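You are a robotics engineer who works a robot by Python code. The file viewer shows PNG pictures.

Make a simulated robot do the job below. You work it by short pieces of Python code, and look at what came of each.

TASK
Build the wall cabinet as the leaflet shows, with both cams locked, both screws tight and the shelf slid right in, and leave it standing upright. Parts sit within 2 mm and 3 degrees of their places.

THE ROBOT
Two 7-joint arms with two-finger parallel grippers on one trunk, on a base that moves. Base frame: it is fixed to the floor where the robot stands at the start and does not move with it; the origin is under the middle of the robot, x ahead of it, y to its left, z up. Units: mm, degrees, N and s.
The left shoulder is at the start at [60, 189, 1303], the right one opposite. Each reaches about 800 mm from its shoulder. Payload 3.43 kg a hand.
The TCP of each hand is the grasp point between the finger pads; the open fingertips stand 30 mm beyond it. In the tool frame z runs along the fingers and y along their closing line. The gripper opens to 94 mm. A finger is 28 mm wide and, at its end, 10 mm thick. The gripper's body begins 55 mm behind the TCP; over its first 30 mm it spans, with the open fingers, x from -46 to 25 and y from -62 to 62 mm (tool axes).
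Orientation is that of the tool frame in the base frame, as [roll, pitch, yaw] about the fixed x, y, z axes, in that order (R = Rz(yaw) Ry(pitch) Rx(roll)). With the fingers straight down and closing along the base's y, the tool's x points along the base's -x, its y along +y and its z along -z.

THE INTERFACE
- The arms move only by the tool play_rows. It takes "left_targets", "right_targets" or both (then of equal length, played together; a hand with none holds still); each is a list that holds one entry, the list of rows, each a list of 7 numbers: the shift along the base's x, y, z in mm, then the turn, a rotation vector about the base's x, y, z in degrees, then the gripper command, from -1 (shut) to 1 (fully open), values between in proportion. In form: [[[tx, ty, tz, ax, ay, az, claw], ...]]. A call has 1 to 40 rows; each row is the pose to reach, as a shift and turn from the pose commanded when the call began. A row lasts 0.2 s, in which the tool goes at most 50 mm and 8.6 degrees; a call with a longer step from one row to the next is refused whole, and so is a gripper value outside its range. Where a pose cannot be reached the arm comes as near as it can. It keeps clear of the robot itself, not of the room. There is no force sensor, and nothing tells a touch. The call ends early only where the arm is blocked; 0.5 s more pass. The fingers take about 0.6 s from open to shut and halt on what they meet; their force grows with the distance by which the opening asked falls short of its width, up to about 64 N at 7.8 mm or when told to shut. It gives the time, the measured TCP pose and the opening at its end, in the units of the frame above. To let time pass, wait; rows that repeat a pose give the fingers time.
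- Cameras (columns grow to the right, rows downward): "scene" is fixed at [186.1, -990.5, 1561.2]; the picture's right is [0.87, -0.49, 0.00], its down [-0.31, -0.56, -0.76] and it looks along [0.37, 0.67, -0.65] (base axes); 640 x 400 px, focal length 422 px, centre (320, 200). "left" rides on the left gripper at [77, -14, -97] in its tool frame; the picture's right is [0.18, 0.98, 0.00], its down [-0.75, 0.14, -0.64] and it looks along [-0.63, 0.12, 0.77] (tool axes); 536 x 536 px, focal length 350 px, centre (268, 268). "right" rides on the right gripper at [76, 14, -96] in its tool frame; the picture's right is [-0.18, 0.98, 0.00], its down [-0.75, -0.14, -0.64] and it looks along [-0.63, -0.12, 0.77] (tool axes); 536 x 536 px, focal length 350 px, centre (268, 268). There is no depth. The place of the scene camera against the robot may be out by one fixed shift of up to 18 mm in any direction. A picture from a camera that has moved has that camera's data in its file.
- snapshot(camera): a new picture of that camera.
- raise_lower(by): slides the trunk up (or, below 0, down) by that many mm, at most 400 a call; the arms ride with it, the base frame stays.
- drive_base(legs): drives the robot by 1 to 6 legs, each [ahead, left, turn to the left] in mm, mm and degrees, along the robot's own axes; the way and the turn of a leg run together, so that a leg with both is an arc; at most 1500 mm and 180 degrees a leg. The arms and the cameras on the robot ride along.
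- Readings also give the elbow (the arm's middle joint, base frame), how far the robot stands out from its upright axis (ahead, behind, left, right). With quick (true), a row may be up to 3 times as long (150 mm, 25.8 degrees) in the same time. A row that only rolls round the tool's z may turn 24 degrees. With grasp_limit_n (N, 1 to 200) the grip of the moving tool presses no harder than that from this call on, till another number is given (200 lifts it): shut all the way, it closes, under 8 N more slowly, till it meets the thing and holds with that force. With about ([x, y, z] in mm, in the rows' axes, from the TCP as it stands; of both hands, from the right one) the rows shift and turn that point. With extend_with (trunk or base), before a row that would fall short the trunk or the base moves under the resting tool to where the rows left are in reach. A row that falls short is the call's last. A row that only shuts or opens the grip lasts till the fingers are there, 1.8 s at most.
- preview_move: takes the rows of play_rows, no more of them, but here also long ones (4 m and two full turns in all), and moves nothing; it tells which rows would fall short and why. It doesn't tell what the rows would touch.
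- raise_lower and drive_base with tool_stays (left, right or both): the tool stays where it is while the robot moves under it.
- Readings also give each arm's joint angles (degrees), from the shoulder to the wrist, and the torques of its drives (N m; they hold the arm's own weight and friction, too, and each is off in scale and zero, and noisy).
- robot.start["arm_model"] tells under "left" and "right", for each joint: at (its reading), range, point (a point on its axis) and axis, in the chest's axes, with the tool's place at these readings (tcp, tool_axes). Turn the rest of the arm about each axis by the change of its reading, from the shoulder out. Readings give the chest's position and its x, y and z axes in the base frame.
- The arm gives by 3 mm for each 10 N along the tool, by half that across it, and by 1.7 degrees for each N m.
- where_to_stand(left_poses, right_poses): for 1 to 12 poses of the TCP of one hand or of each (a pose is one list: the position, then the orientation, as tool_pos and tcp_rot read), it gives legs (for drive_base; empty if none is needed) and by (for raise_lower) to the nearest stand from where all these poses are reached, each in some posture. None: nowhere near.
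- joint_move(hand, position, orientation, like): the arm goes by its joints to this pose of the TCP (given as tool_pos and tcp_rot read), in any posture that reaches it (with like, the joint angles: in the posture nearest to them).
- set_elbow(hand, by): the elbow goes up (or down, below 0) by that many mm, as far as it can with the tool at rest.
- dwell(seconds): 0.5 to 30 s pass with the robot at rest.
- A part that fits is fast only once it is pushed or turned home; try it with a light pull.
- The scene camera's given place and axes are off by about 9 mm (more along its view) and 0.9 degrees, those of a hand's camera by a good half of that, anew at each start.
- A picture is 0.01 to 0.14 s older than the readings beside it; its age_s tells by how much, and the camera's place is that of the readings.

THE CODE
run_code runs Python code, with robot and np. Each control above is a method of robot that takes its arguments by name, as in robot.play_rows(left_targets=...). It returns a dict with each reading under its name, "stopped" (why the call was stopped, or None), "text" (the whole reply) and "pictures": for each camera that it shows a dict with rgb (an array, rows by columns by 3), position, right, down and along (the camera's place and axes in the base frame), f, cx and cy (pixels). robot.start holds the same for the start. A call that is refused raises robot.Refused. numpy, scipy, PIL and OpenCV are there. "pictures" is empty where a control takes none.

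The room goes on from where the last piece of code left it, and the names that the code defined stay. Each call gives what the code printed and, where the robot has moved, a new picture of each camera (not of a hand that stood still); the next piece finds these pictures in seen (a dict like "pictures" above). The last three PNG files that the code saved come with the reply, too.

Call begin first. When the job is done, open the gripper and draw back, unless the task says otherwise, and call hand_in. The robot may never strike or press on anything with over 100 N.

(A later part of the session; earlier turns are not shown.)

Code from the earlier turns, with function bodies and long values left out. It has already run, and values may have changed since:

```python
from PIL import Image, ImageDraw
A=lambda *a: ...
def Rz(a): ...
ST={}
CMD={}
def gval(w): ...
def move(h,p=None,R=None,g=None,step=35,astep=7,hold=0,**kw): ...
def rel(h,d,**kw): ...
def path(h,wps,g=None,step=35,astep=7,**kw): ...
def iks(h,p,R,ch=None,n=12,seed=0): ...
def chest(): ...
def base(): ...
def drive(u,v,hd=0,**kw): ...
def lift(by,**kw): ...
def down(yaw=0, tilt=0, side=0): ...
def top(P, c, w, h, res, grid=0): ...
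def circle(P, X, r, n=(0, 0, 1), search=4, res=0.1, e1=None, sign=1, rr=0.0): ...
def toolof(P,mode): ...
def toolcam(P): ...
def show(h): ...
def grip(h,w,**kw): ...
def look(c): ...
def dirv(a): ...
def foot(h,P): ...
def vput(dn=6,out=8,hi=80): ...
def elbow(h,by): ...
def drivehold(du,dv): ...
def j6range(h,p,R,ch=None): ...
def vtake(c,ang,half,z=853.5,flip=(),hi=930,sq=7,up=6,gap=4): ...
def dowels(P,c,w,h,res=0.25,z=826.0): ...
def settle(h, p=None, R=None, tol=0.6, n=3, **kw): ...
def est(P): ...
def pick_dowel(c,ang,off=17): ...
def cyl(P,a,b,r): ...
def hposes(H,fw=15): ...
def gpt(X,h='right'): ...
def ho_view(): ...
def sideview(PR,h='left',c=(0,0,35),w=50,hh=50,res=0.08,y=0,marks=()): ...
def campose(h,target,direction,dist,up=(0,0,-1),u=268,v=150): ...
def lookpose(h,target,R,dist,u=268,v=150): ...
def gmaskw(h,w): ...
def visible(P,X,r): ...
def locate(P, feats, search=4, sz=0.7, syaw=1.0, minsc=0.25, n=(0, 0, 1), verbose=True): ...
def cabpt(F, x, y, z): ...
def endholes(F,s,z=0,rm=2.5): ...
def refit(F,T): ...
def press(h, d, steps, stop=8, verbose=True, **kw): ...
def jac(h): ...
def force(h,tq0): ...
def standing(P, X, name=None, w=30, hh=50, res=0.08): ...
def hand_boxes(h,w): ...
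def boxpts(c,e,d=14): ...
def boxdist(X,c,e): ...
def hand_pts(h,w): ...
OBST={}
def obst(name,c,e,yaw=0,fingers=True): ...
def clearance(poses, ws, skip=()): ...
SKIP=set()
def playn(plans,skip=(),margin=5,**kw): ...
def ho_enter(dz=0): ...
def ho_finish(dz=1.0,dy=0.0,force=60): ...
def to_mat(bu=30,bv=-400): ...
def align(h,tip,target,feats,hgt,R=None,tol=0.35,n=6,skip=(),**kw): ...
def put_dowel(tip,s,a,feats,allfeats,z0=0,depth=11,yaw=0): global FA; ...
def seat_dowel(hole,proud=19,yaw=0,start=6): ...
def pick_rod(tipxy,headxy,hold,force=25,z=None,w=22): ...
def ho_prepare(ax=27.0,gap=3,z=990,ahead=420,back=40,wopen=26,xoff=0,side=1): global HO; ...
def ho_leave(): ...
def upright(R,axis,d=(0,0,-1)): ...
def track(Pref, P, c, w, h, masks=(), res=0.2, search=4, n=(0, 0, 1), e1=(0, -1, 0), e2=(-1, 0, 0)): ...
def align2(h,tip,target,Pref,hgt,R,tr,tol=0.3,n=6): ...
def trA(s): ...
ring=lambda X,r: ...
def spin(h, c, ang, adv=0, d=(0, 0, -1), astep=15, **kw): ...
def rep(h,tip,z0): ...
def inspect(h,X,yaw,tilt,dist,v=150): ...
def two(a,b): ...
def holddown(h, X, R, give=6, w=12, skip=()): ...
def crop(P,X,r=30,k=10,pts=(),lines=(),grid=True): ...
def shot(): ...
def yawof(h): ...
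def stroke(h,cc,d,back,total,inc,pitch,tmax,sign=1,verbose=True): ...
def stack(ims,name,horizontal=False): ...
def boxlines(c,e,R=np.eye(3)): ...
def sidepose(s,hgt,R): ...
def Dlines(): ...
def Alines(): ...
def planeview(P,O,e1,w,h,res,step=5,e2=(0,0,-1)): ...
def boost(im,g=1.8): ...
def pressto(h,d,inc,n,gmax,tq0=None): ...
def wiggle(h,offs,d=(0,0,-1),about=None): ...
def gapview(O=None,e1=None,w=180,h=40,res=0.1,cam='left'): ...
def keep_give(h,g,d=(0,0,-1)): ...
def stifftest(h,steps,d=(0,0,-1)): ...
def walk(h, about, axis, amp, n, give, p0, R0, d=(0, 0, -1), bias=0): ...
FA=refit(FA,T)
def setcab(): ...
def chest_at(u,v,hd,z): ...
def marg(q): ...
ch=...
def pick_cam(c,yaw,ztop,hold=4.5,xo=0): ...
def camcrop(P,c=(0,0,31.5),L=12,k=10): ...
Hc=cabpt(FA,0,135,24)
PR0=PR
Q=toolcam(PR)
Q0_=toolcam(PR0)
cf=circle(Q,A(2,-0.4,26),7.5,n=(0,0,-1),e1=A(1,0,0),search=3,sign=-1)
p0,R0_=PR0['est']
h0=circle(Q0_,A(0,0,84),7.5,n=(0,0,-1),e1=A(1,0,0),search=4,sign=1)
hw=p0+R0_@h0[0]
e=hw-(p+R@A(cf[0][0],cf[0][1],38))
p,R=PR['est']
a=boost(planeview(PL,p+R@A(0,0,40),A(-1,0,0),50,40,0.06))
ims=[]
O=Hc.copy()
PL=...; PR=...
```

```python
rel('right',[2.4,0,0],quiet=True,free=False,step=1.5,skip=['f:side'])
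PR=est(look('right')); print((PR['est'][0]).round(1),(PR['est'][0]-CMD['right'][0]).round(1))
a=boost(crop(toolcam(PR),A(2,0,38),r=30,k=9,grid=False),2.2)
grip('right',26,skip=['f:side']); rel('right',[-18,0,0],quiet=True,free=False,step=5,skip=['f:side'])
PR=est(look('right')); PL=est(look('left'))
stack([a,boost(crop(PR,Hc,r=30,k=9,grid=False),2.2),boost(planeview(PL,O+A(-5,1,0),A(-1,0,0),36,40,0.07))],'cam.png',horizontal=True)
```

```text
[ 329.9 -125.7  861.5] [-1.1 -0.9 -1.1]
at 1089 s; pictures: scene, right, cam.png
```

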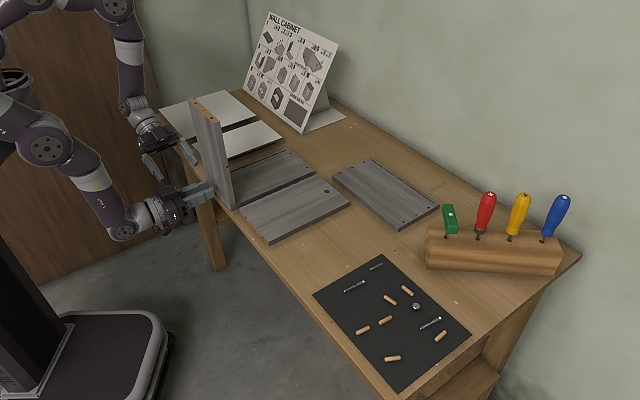

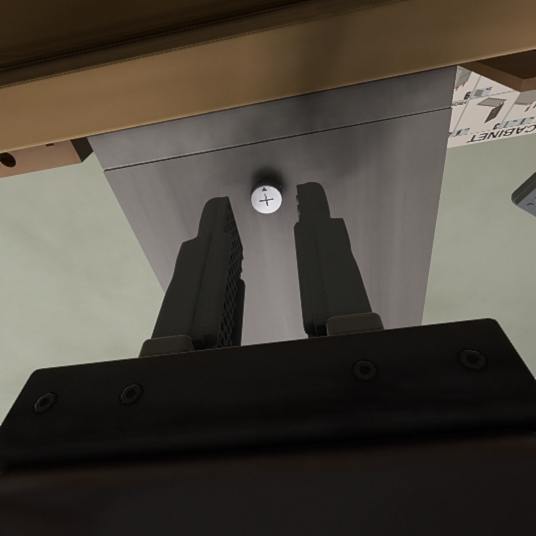

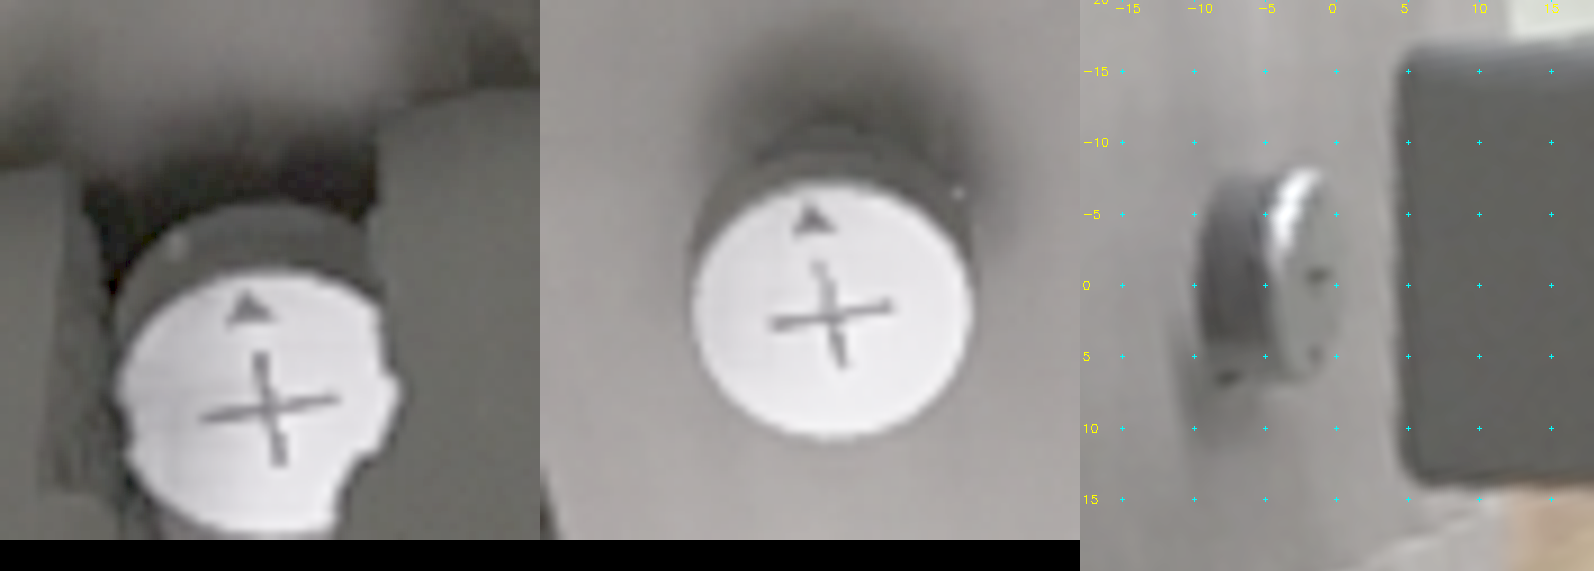

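```python
grip('right',0,grasp_limit_n=40,skip=['f:side'])
c=CMD['right'][0]; move('right',A(324,-124.8,860.3),quiet=True,free=False,step=5,skip=['f:side'])
for s in (3,2.5,2.0):
    rel('right',[s,0,0],quiet=True,free=False,step=1.5,skip=['f:side'])
    PR=est(look('right')); print((PR['est'][0]).round(1),(PR['est'][0]-CMD['right'][0]).round(1))
rel('right',[-25,0,0],quiet=True,free=False,step=6,skip=['f:side']); grip('right',30)
PR=est(look('right')); PL=est(look('left'))
stack([boost(crop(PR,Hc,r=30,k=9,grid=False),2.2),boost(planeview(PL,O+A(-5,1,0),A(-1,0,0),36,40,0.07))],'cam.png',horizontal=True)
```

```text
[ 325.7 -125.4  859.7] [-1.3 -0.6 -0.6]
[ 328.5 -125.5  859.3] [-1.  -0.7 -1. ]
[ 330.6 -125.7  859.3] [-0.9 -0.9 -1. ]
at 1095 s; pictures: scene, right, cam.png
```

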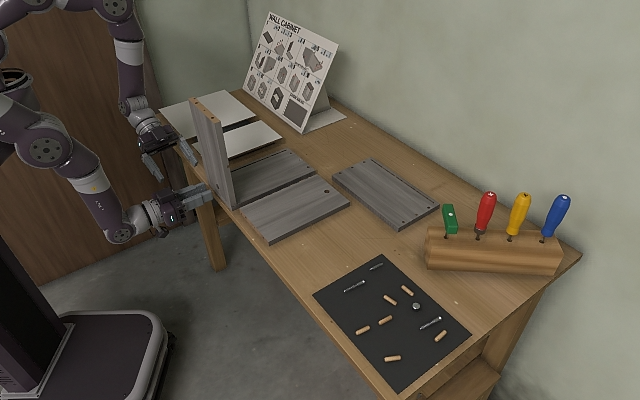

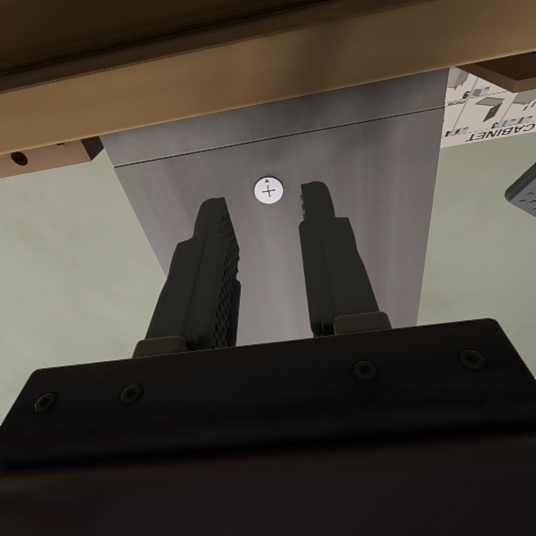

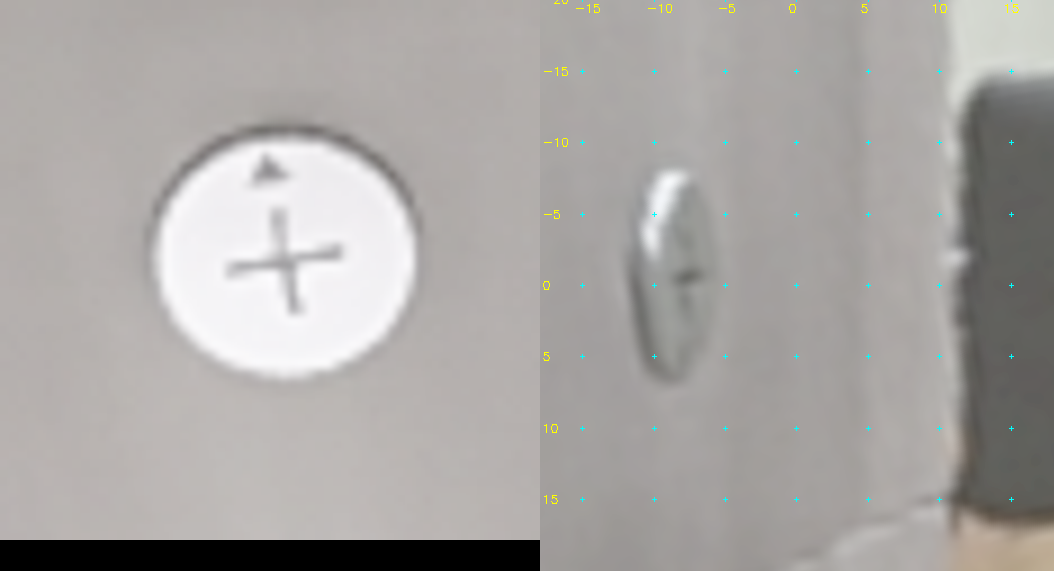

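```python
FA=A(FA[0]+2.0,FA[1]+0.8,FA[2]); setcab()
def right_to_down(g=None):
    b=base(); hd=b[2]; S=A(b[0],b[1],0)+Rz(hd)@A(60,-189,0)
    move('right',S+dirv(hd)*460+A(0,0,chest()[0][2]-330),down(hd,50),quiet=True,g=g)
    move('right',S+dirv(hd)*420+A(0,0,chest()[0][2]-250),down(hd,0),quiet=True); show('right')
move('right',A(230,-140,870),down(-2,80),quiet=True)
move('left',A(240,80,930),down(-50,55),g=gval(12),quiet=True)
lift(110)
right_to_down(gval(56))
b=base(); hd=b[2]; SL=A(b[0],b[1],0)+Rz(hd)@A(60,189,0)
move('left',SL+dirv(hd+20)*330+A(0,0,1100),down(hd+20,65),quiet=True)
move('left',SL+dirv(hd+20)*450+A(0,0,1200),down(hd+20,70),quiet=True); show('left')
ch=chest_at(170,-470,0,1350)
for z in (980,1150): print(z,[q.round(0) for q in iks('right',A(723,-679,z),down(-39),ch,n=5)][:2])
print(ST['stands out'],ST['left_elbow'],chest()[0])
```

```text
chest [-147.84   64.67 1345.3 ] None
right t=1103.9 p [ 131.5 -371.  1095.3] rpy [-179.8    0.   144.6] w 55.9 | m-c [ 0.2 -0.4  0.1] [-0.  0.  0.] q [ 0 36 28 85  0 31  0]
PREVIEW left hand would fall short: row 4, 5, 6 (row 4: the arm would meet the robot's body; short by 19.0 mm and 6.0 degrees; another posture of the arm reaches the last pose; with extend_with the robot looks for a place from which the rows are in reach)
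Traceback (most recent call last):
  File "code137", line 12, in <module>
    move('left',SL+dirv(hd+20)*330+A(0,0,1100),down(hd+20,65),quiet=True)
    ~~~~^^^^^^^^^^^^^^^^^^^^^^^^^^^^^^^^^^^^^^^^^^^^^^^^^^^^^^^^^^^^^^^^^
Stop: preview
at 1104 s; pictures: scene, right, left
```

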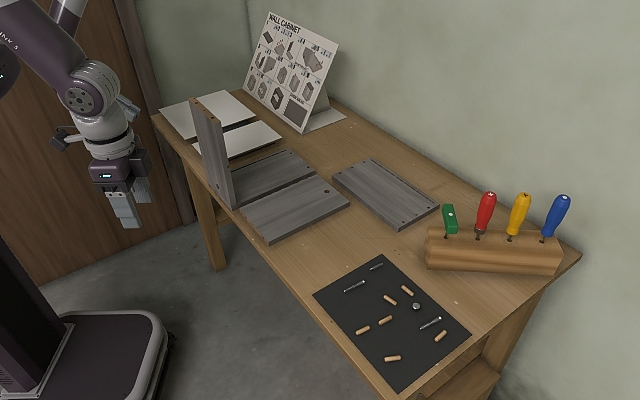

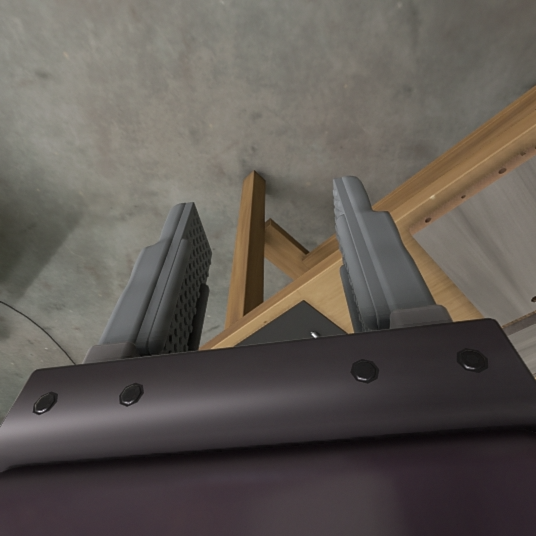

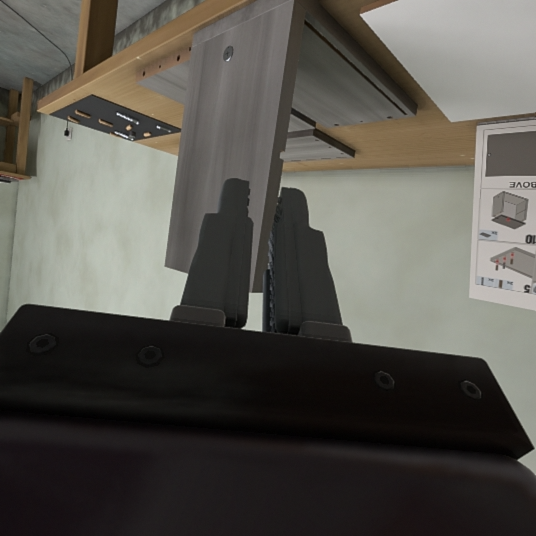

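```python
def left_high(a=15):
    b=base(); hd=b[2]; SL=A(b[0],b[1],0)+Rz(hd)@A(60,189,0)
    move('left',SL+dirv(hd+a+5)*440+A(0,0,1070),down(hd+a,55),quiet=True)
    move('left',SL+dirv(hd+a)*520+A(0,0,1200),down(hd+a,60),quiet=True); show('left')
left_high()
ch=chest_at(170,-470,0,1350)
for z in (980,1150): print(z,[q.round(0) for q in iks('right',A(723,-679,z),down(-39),ch,n=5)][:2])
print(ST['stands out'],ST['left_elbow'],chest()[0])
```

```text
left t=1107.5 p [ 495.3   -0.4 1201.1] rpy [179.3  59.8 158.7] w 11.7 | m-c [ 0.2 -0.2  0.3] [ 0.1  0.  -0.1] q [ 15  28  26 108   0 -42   0]
980 [array([ 2., 65., 26., 52.,  0., 37., 36.])]
1150 [array([ 2., 40., 26., 64.,  0., 50., 36.])]
[596.0, 264.0, 360.0, 254.0] [202.6, 131.9, 1550.5] [-147.33   63.9  1346.  ]
at 1108 s; pictures: scene, left
```

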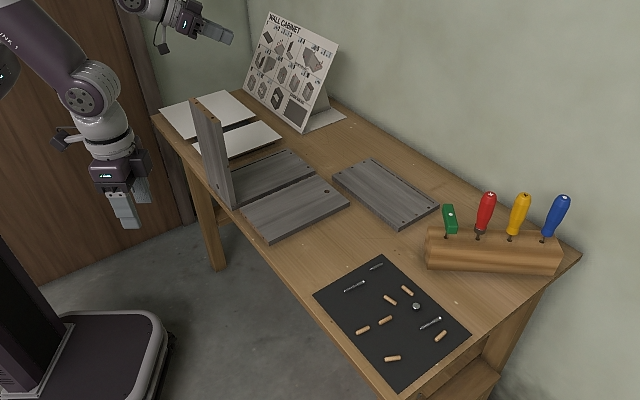

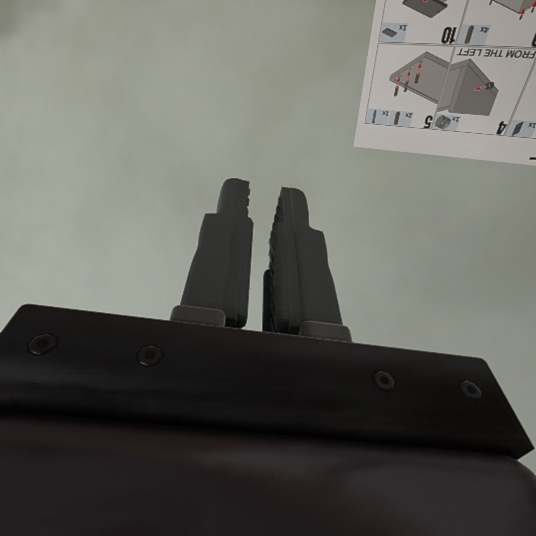

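```python
drive(-120,-470,0)
drive(170,-470,0)
RED=A(723,-679,1014.7)
move('right',RED+A(0,0,85)+dirv(-39)*20,down(-39),quiet=True)
Pa=est(settle('right',n=1))
Pb=est(settle('right',RED+A(0,0,45)-dirv(-39)*10,down(-39),n=1)); show('right')
stack([Image.fromarray(top(P,RED,70,70,0.1,10)) for P in (Pa,Pb)],'red.png',horizontal=True)
```

```text
base [-120.89 -471.37   -1.4 ] None stands out [597.0, 238.0, 361.0, 254.0]
base [ 162.73 -472.64   -0.2 ] None stands out [595.0, 254.0, 361.0, 254.0]
right t=1119.0 p [ 714.6 -670.6 1058.7] rpy [180.    0.2 140.9] w 55.9 | m-c [-0.2  0.8 -0.4] [-0.  -0.1 -0.1] q [ 1 52 22 67  0 39 38]
at 1119 s; pictures: scene, right, left, red.png
```

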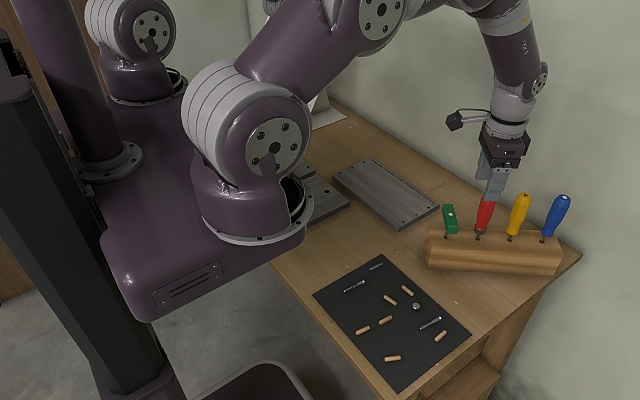

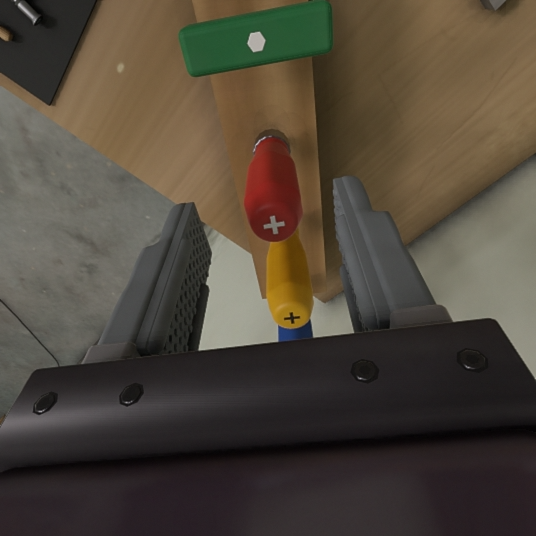

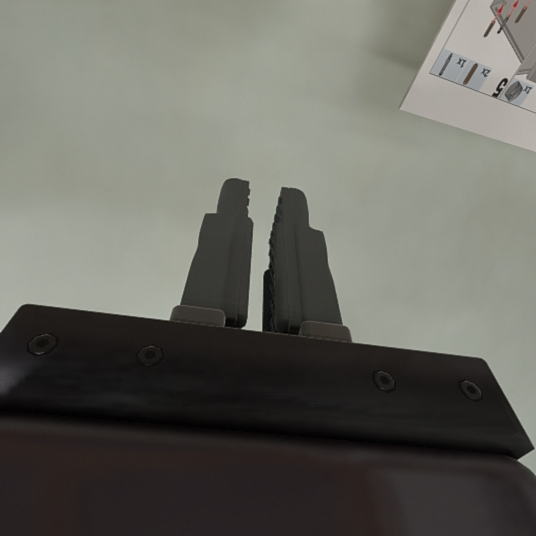

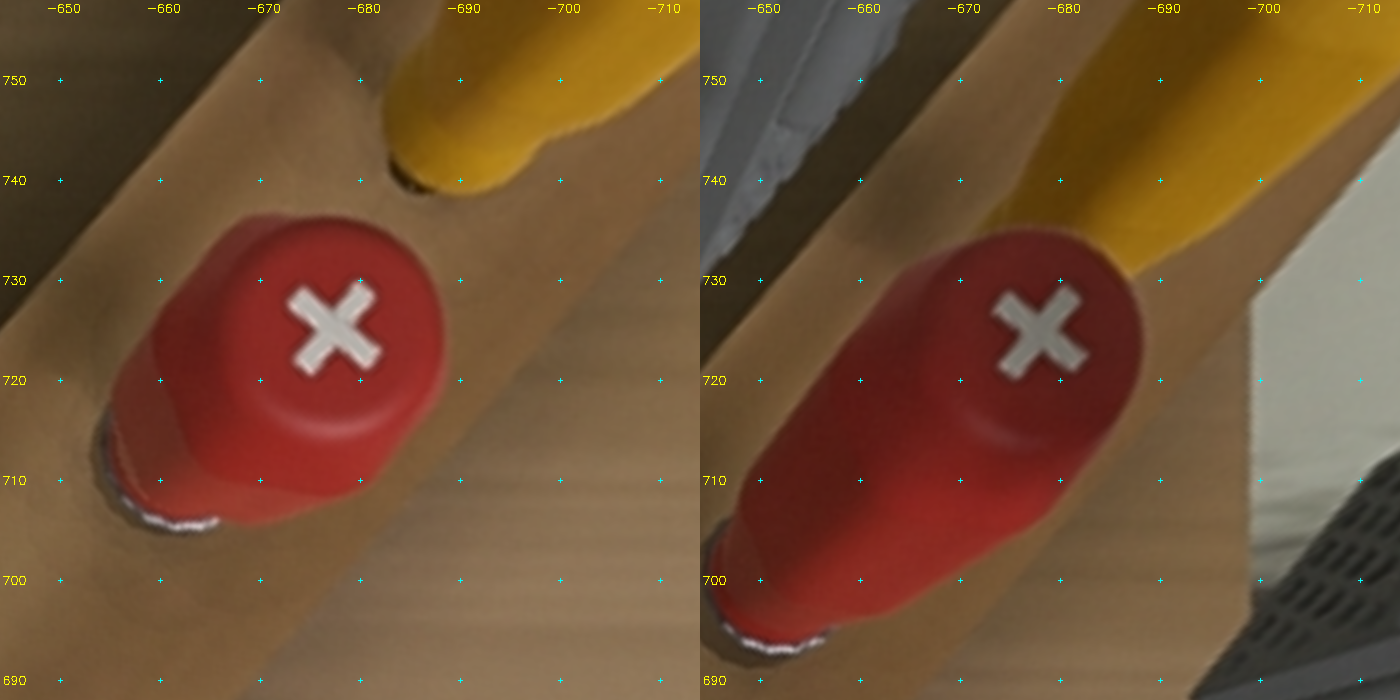

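```python
def fetch(name,xy,ztop,yaw=-39,deep=34,up=165,w=56):
    sk=['f:'+name,name]
    grip('right',w)
    settle('right',A(xy[0],xy[1],ztop+40),down(yaw),step=10,skip=sk)
    settle('right',A(xy[0],xy[1],ztop-deep),down(yaw),step=12,skip=sk,n=2)
    print('width',grip('right',0,grasp_limit_n=200,skip=sk)); BOX[name]=OBST.pop(name)
    P0=est(look('right')); print(P0['est'][0].round(1))
    rel('right',[0,0,70],quiet=True,free=False,step=10); rel('right',[0,0,up-70],quiet=True,step=20)
    return P0,est(look('right'))
BOX={}
P0,P1=fetch('red',(725.1,-678.1),1014.7); show('right')
stack([crop(toolcam(P1),A(0,0,158),r=25,k=12),Image.fromarray(P1['rgb'])],'red.png',horizontal=True)
```

```text
width 26.9
[ 724.3 -677.5  981.1]
right t=1127.2 p [ 726.8 -678.1 1145.8] rpy [-179.9   -0.2  140.8] w 26.8 | m-c [0.6 0.1 0.1] [-0.  0. -0.] q [ 2 45 18 67  0 50 37]
at 1127 s; pictures: scene, right, red.png
```

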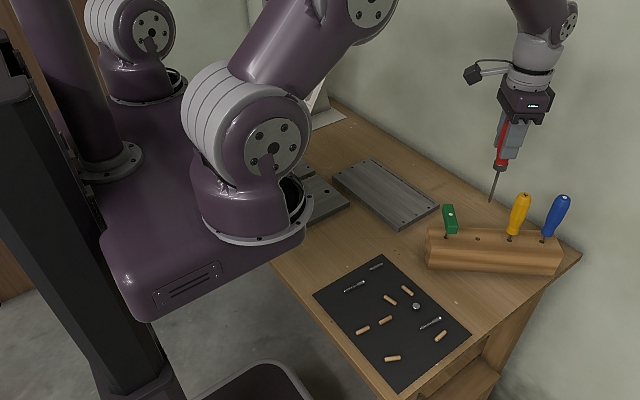

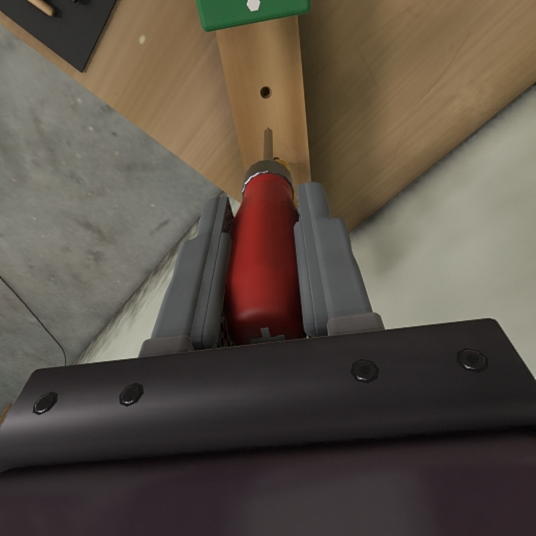

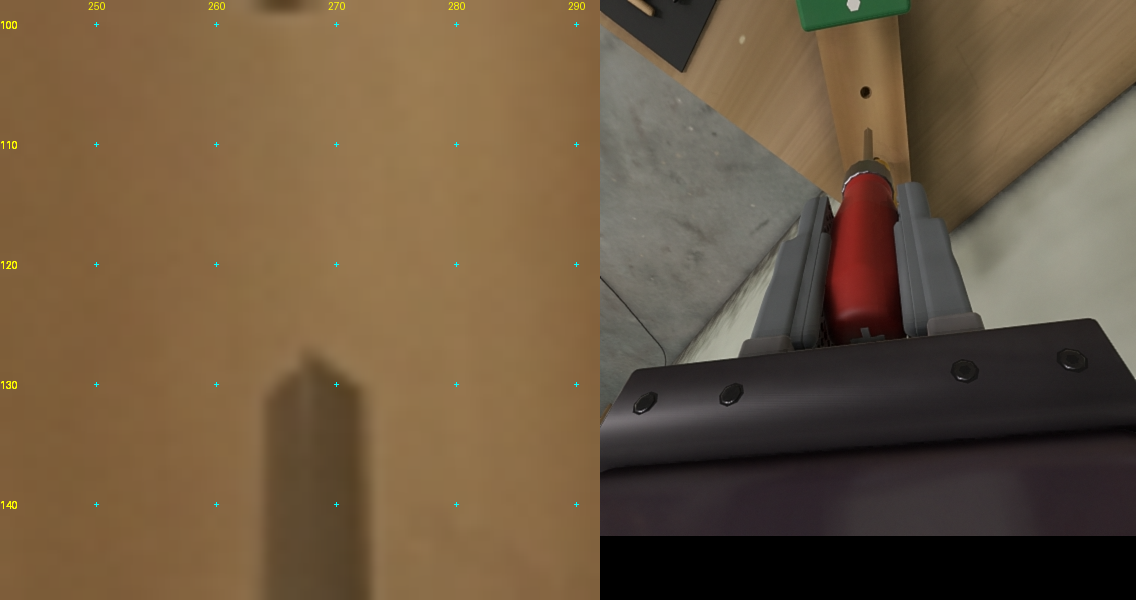

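```python
def right_to_level(Hc,L,gap,roll=0):
    # from hanging down at the turned stand to level, with a tool of length L
    b=base(); hd=b[2]; S=A(b[0],b[1],0)+Rz(hd)@A(60,-189,0); cz=chest()[0][2]
    move('right',S+dirv(hd)*360+A(0,0,cz-290),down(hd,0),quiet=True)
    move('right',S+dirv(hd)*420+A(0,0,cz-340),down(hd,45),quiet=True); show('right')
    lift(1240-chest()[0][2])
    RL=down(FA[2]-90,90)@Rz(roll); p=Hc-RL@A(0,0,L+gap)
    move('right',p+A(-10,-60,15),down(-12,75),quiet=True)
    P=est(settle('right',p,RL,step=25)); show('right'); return P
b=base(); move('right',A(b[0]+470,b[1]-189,1146),down(0),quiet=True)
drive(-170,-470,0)
b=base(); move('right',A(b[0]+440,b[1]-189,1080),down(0),quiet=True)
drive(-175,60,-35)
b=base(); hd=b[2]; SL=A(b[0],b[1],0)+Rz(hd)@A(60,189,0)
move('left',SL+dirv(hd+20)*440+A(0,0,1070),down(hd+15,55),quiet=True)
move('left',A(290,60,1000),down(-55,55),quiet=True); show('left')
Hc=cabpt(FA,0,135,24)
PR=right_to_level(Hc,158,30)
```

```text
base [-172.54 -466.95   -0.8 ] None stands out [595.0, 256.0, 361.0, 254.0]
base [-173.24   67.83  -34.5 ] None stands out [596.0, 254.0, 362.0, 254.0]
left t=1140.9 p [ 291.8   62.1 1000.8] rpy [-179.5   54.9  125.4] w 11.7 | m-c [0.5 0.6 0.2] [-0.   0.1 -0. ] q [ 38  52  46 103 -49 -67 -19]
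right t=1143.5 p [ 114.3 -360.3 1003.3] rpy [-179.9   45.1  145.5] w 26.8 | m-c [-0.3 -0.2 -0.2] [-0. -0. -0.] q [ -1  28  66  84   1 -44   0]
chest [-172.68   63.43 1241.8 ] None
right t=1149.0 p [ 174.6 -124.1  859.6] rpy [173.9  89.7 173.2] w 26.8 | m-c [-0.1 -0.1 -0.1] [ 0.   0.2 -0.1] q [-35  74  74  42   2 -99   0]
at 1149 s; pictures: scene, right, left
```

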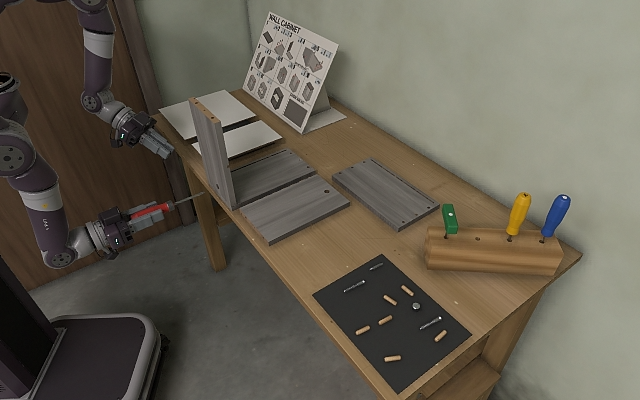

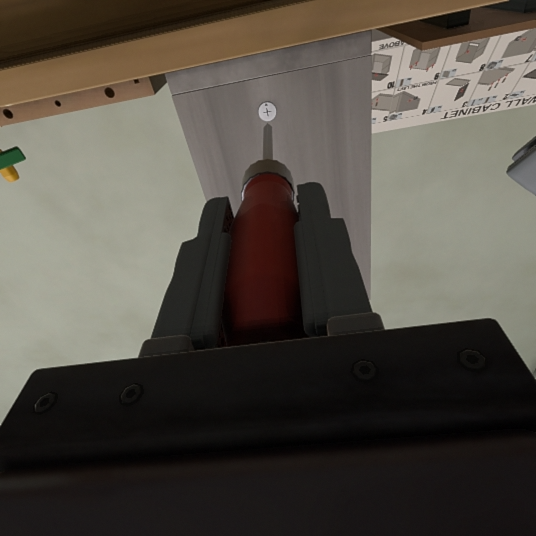

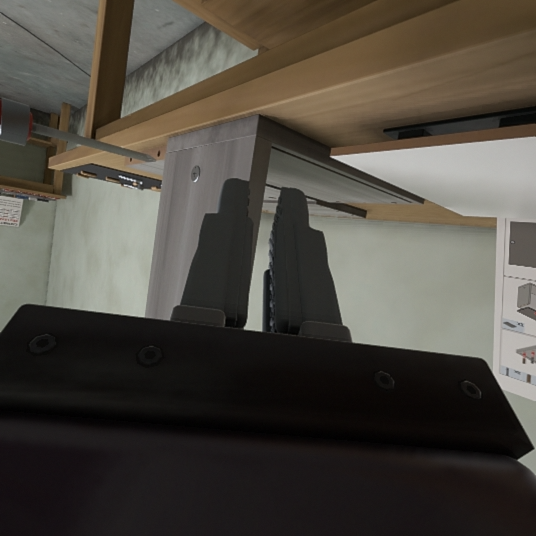

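```python
move('left',A(290,10,880),down(-84,55),g=1.0,quiet=True); PL=est(settle('left',n=1))
PR=est(look('right')); p,R=PR['est']
a=boost(planeview(PL,p+R@A(0,0,140),A(-1,0,0),130,36,0.08))
stack([a,crop(toolcam(PR),A(0,0,165),r=25,k=12)],'red.png')
```

```text
at 1151 s; pictures: scene, left, red.png
```

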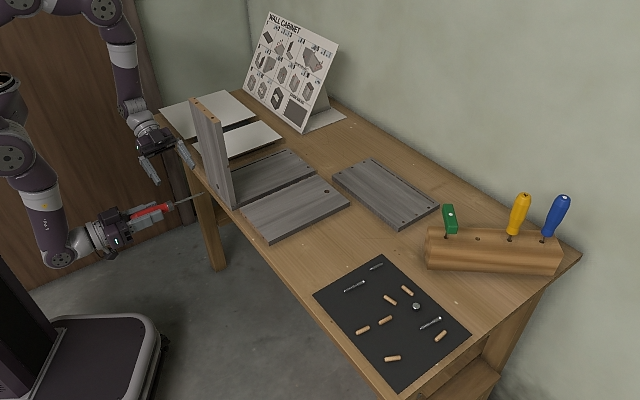

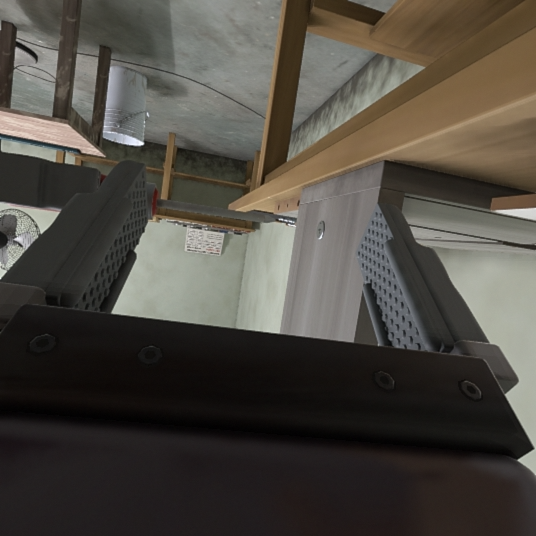

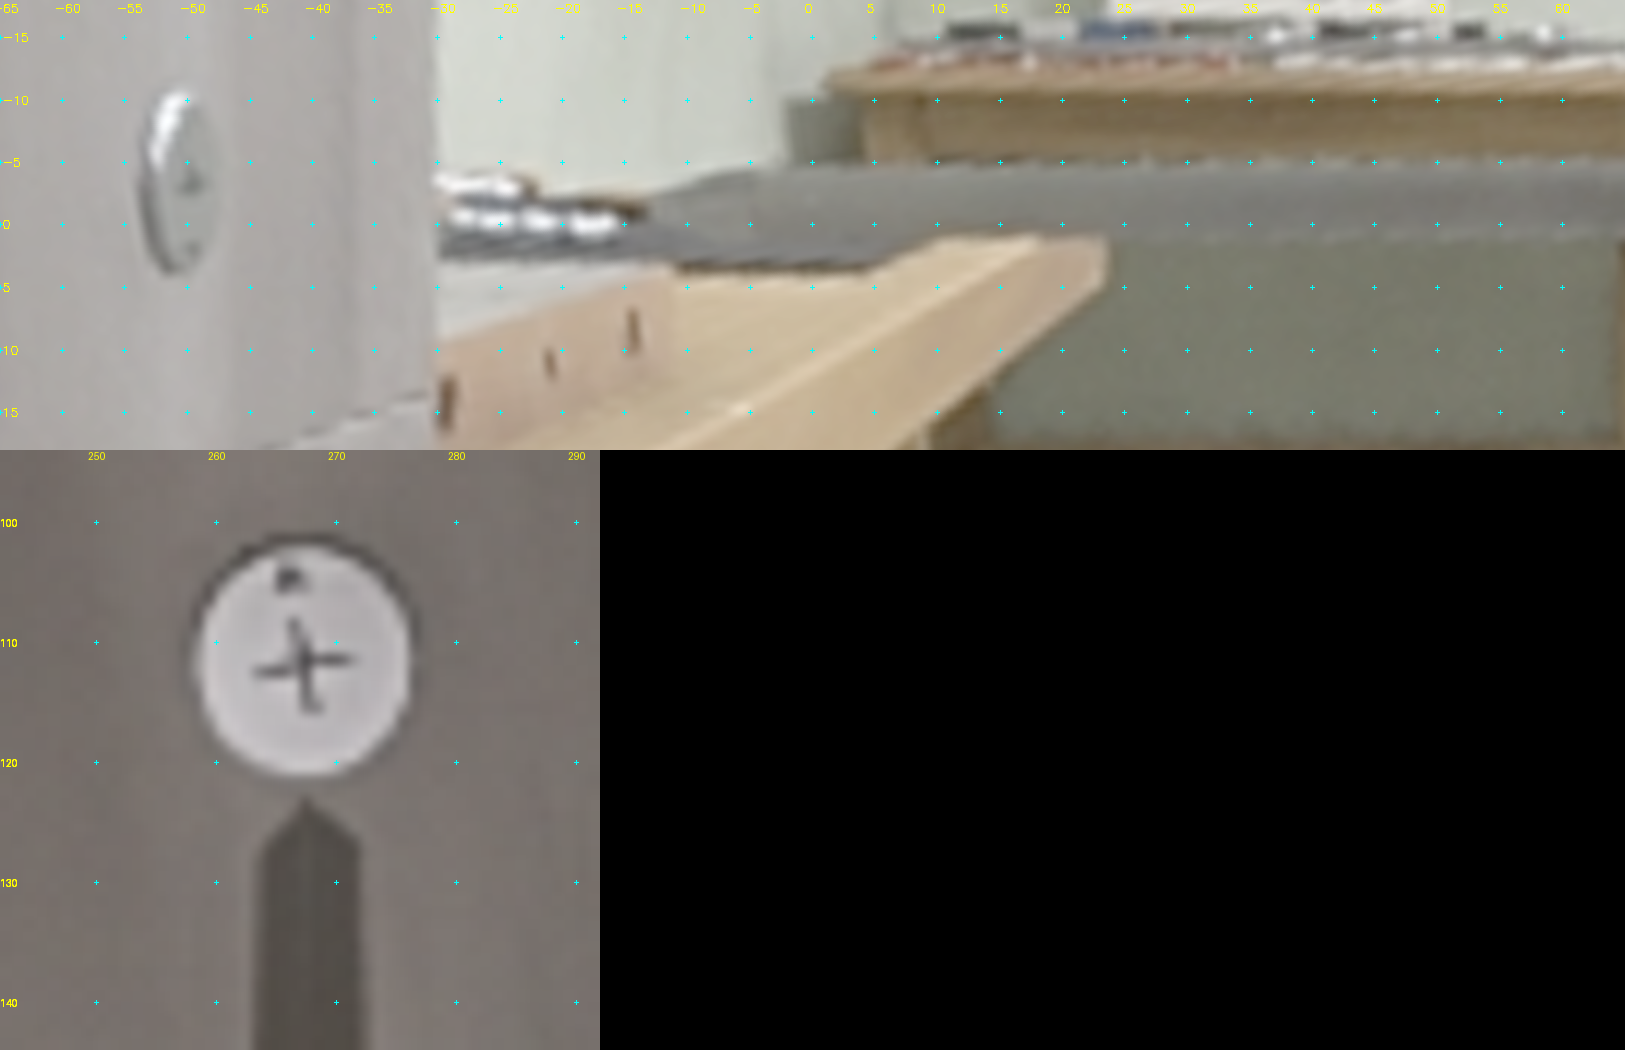

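```python
Rh=down(-70,38)
path('left',[(A(300,70,940),down(-70,50)),(A(410,50,960),Rh)],g=gval(12),quiet=True); show('left')
holddown('left',cabpt(FA,35,50,0),Rh,give=10)
PR=est(look('right'))
stack([crop(toolcam(PR),A(0,0,165),r=25,k=12)],'red.png')
```

```text
left t=1153.3 p [409.1  51.8 957.2] rpy [180.   38.  109.6] w 12.4 | m-c [-0.3  0.6 -0.8] [-0.   0.  -0.1] q [ 32  48  20  96 -88 -35  24]
CLEARANCE row 2 -5.8 left body - side
Traceback (most recent call last):
  File "code143", line 4, in <module>
    holddown('left',cabpt(FA,35,50,0),Rh,give=10)
    ~~~~~~~~^^^^^^^^^^^^^^^^^^^^^^^^^^^^^^^^^^^^^
  File "code78", line 10, in holddown
    p=A(X)-R@k; move(h,p+A(0,0,70),R,g=gval(w),quiet=True,skip=skip); settle(h,p+A(0,0,6),R,step=15,skip=skip); move(h,p-A(0,0,give),quiet=True,free=False,step=4,tol=15,skip=skip); show(h)
                ~~~~^^^^^^^^^^^^^^^^^^^^^^^^^^^^^^^^^^^^^^^^^^^^^^^^
Stop: clearance
at 1153 s; pictures: scene, left
```

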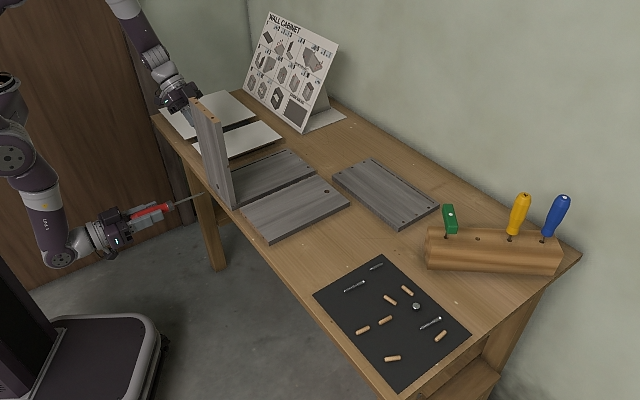

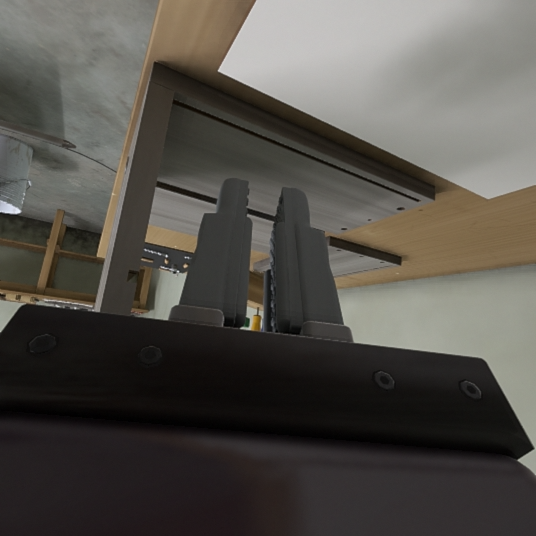

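```python
Rh=down(-74,38)
move('left',A(455,40,950),Rh,quiet=True)
holddown('left',cabpt(FA,42,32,0),Rh,give=10)
PR=est(look('right'))
stack([crop(toolcam(PR),A(0,0,165),r=25,k=12)],'red.png')
```

```text
CLEARANCE row 0 1.7 left finger - A
Traceback (most recent call last):
  File "code144", line 4, in <module>
    holddown('left',cabpt(FA,42,32,0),Rh,give=10)
    ~~~~~~~~^^^^^^^^^^^^^^^^^^^^^^^^^^^^^^^^^^^^^
  File "code78", line 10, in holddown
    p=A(X)-R@k; move(h,p+A(0,0,70),R,g=gval(w),quiet=True,skip=skip); settle(h,p+A(0,0,6),R,step=15,skip=skip); move(h,p-A(0,0,give),quiet=True,free=False,step=4,tol=15,skip=skip); show(h)
                                                                                                                ~~~~^^^^^^^^^^^^^^^^^^^^^^^^^^^^^^^^^^^^^^^^^^^^^^^^^^^^^^^^^^^^^^^
Stop: clearance
at 1158 s; pictures: scene, right, left
```

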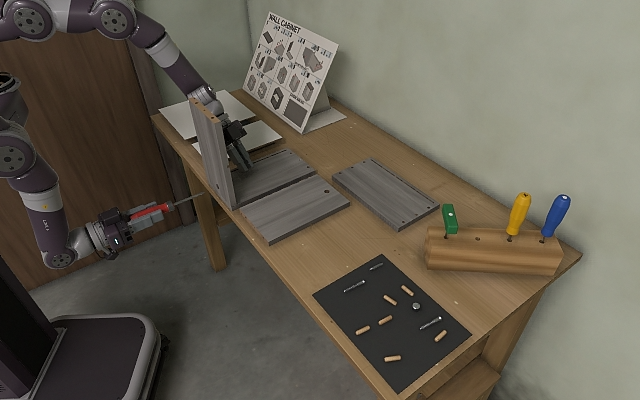

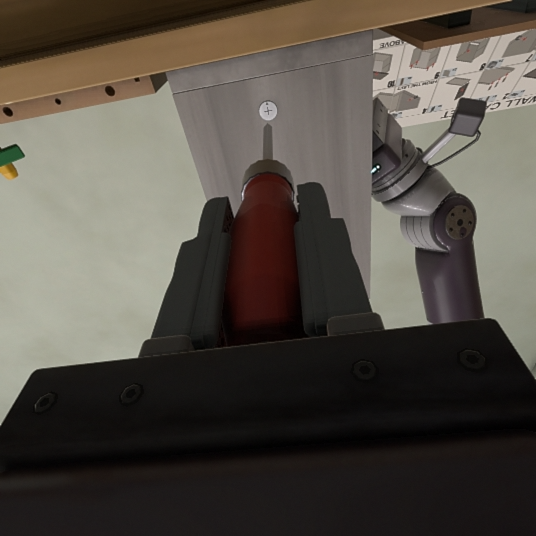

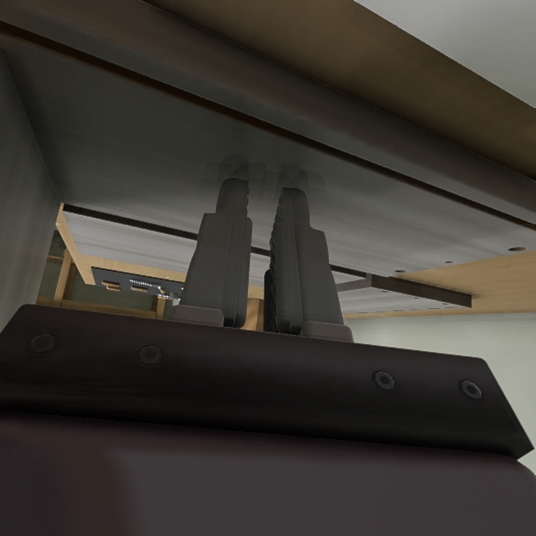

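```python
SKIP.add('f:A')
tq=A(ST['left_joint torques'])
rel('left',[0,0,-16],quiet=True,free=False,step=4,tol=20,skip=['f:A']); show('left'); print(force('left',tq).round(0))
rel('right',[28,0,1.8],quiet=True,step=8); PR=est(settle('right',n=1)); show('right')
stack([crop(toolcam(PR),A(0,0,160),r=20,k=16)],'red.png')
```

```text
CLEARANCE row 3 4.7 left camera - S
Traceback (most recent call last):
  File "code145", line 4, in <module>
    rel('left',[0,0,-16],quiet=True,free=False,step=4,tol=20,skip=['f:A']); show('left'); print(force('left',tq).round(0))
    ~~~^^^^^^^^^^^^^^^^^^^^^^^^^^^^^^^^^^^^^^^^^^^^^^^^^^^^^^^^^^^^^^^^^^^
Stop: clearance
at 1158 s; pictures: none, as the robot has not moved
```

```python
rel('left',[0,0,-16],quiet=True,free=False,step=4,tol=20,skip=['f:A','S']); show('left'); print(force('left',tq).round(0))
rel('right',[28,0,1.8],quiet=True,step=8); PR=est(settle('right',n=1)); show('right')
stack([crop(toolcam(PR),A(0,0,160),r=20,k=16)],'red.png')
```

```text
left t=1158.5 p [464.3 -77.2 868.1] rpy [180.   38.5 105.7] w 12.5 | m-c [ 0.   0.6 10.4] [-0.5 -0.1 -0.3] q [ 17  77   9  67 -95 -31  46]
[  4.  -2. -20.]
right t=1160.8 p [ 202.2 -124.4  860.9] rpy [-65.3  89.7 -66. ] w 26.8 | m-c [-0.1 -0.  -0.2] [-0.1 -0.1  0. ] q [-35  75  70  40   2 -95   0]
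at 1161 s; pictures: scene, right, left, red.png
```

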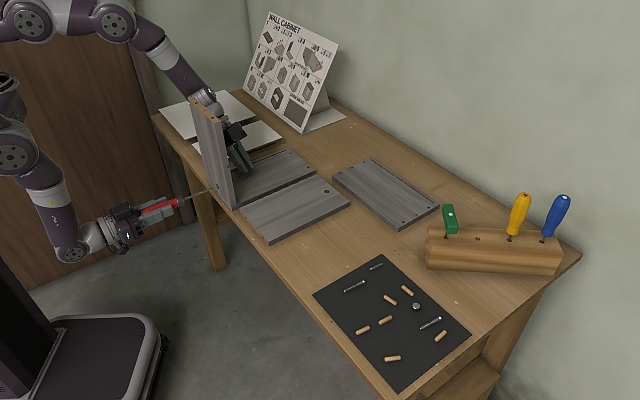

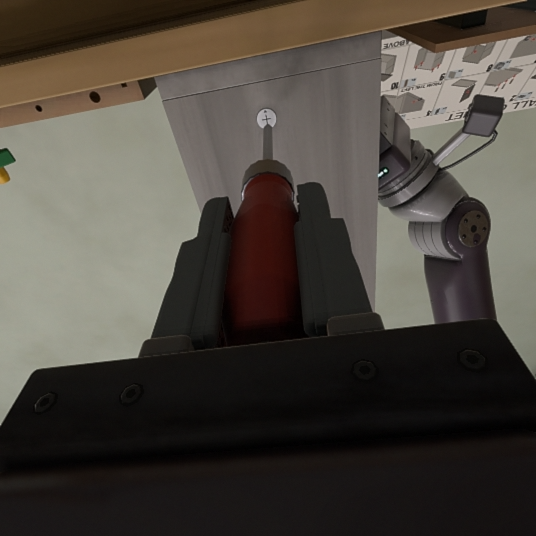

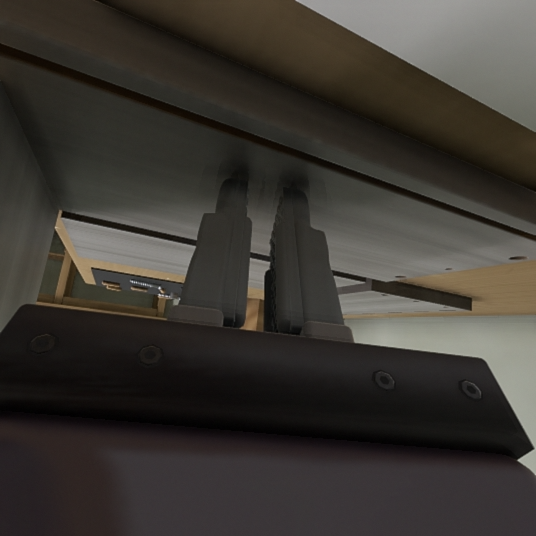

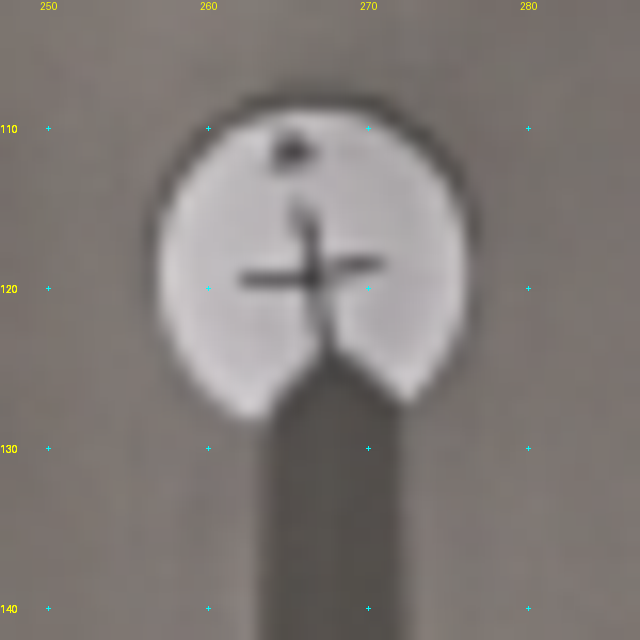

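```python
ims=[]
for d in ([1.5,-0.9,-1.2],[2,0,0],[2,0,0]):
    rel('right',d,quiet=True,free=False,step=2); PR=est(look('right')); print(PR['est'][0].round(1),(PR['est'][0]-CMD['right'][0]).round(1))
    ims.append(crop(toolcam(PR),A(2,0,158),r=18,k=16))
stack(ims,'red.png',horizontal=True)
```

```text
[ 203.  -125.7  859.6] [-0.8 -0.3 -0.3]
[ 205.4 -124.6  859. ] [-0.4  0.7 -0.8]
[ 206.4 -125.2  859.1] [-1.4  0.2 -0.7]
at 1163 s; pictures: scene, right, red.png
```

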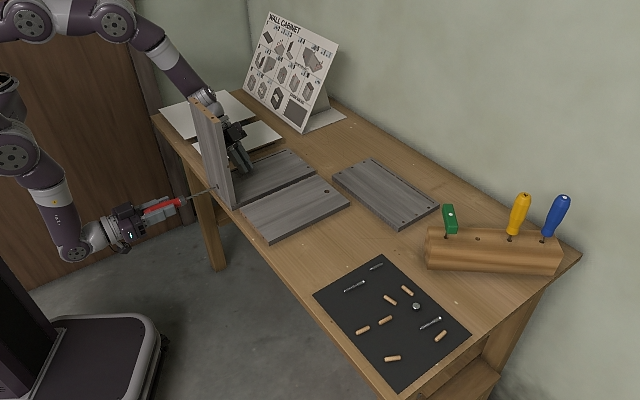

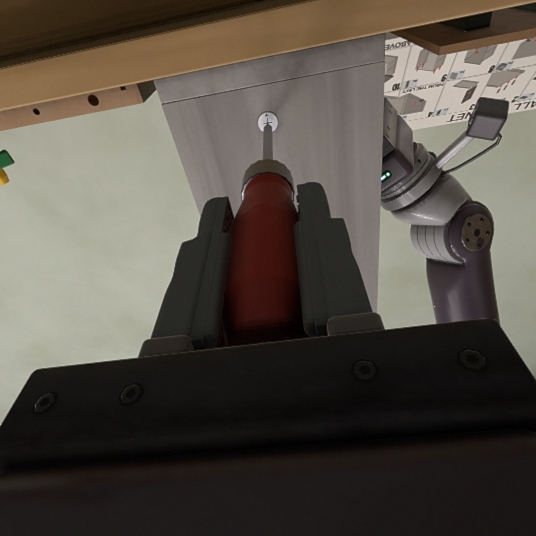

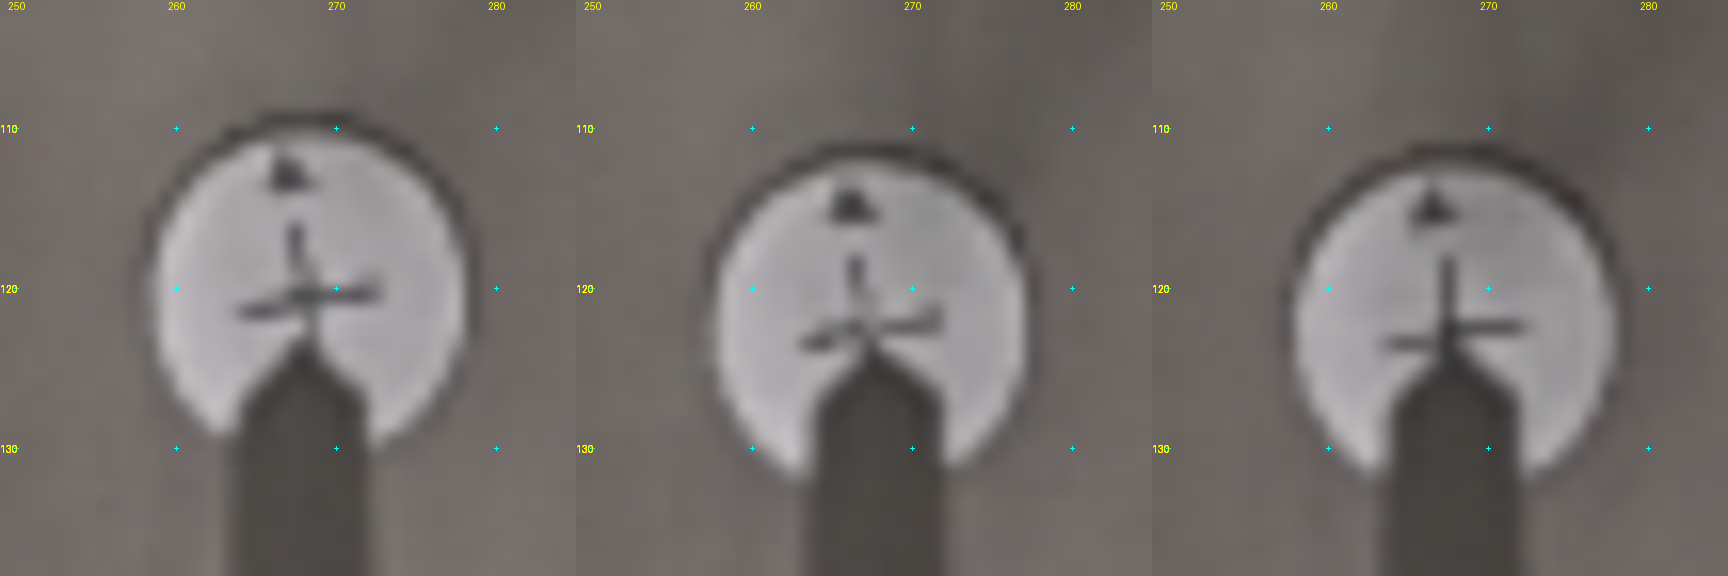

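```python
ims=[]; tqR=A(ST['right_joint torques']); print(tqR)
for d in ([1.5,0,0],[2,0,0],[2,0,0]):
    rel('right',d,quiet=True,free=False,step=2,tol=20); PR=est(look('right')); m=toolof(PR,'avg')[0]; print(m.round(1),(m-CMD['right'][0]).round(1),force('right',tqR).round(0),ST['right_joint torques'][6])
    ims.append(crop(toolcam(PR),A(2,0,158),r=18,k=16))
stack(ims,'red.png',horizontal=True)
```

```text
[  0.6  -12.02  -3.48  -2.79   0.04  -1.57  -0.02]
[ 207.9 -125.7  859. ] [-1.3 -0.4 -0.8] [-1.  0.  0.] 0.02
[ 209.  -125.6  859.1] [-2.3 -0.3 -0.7] [ 0. -0. -0.] -0.01
[ 211.4 -124.4  858.5] [-1.8  0.9 -1.3] [ 0. -0. -1.] -0.01
at 1164 s; pictures: scene, right, red.png
```

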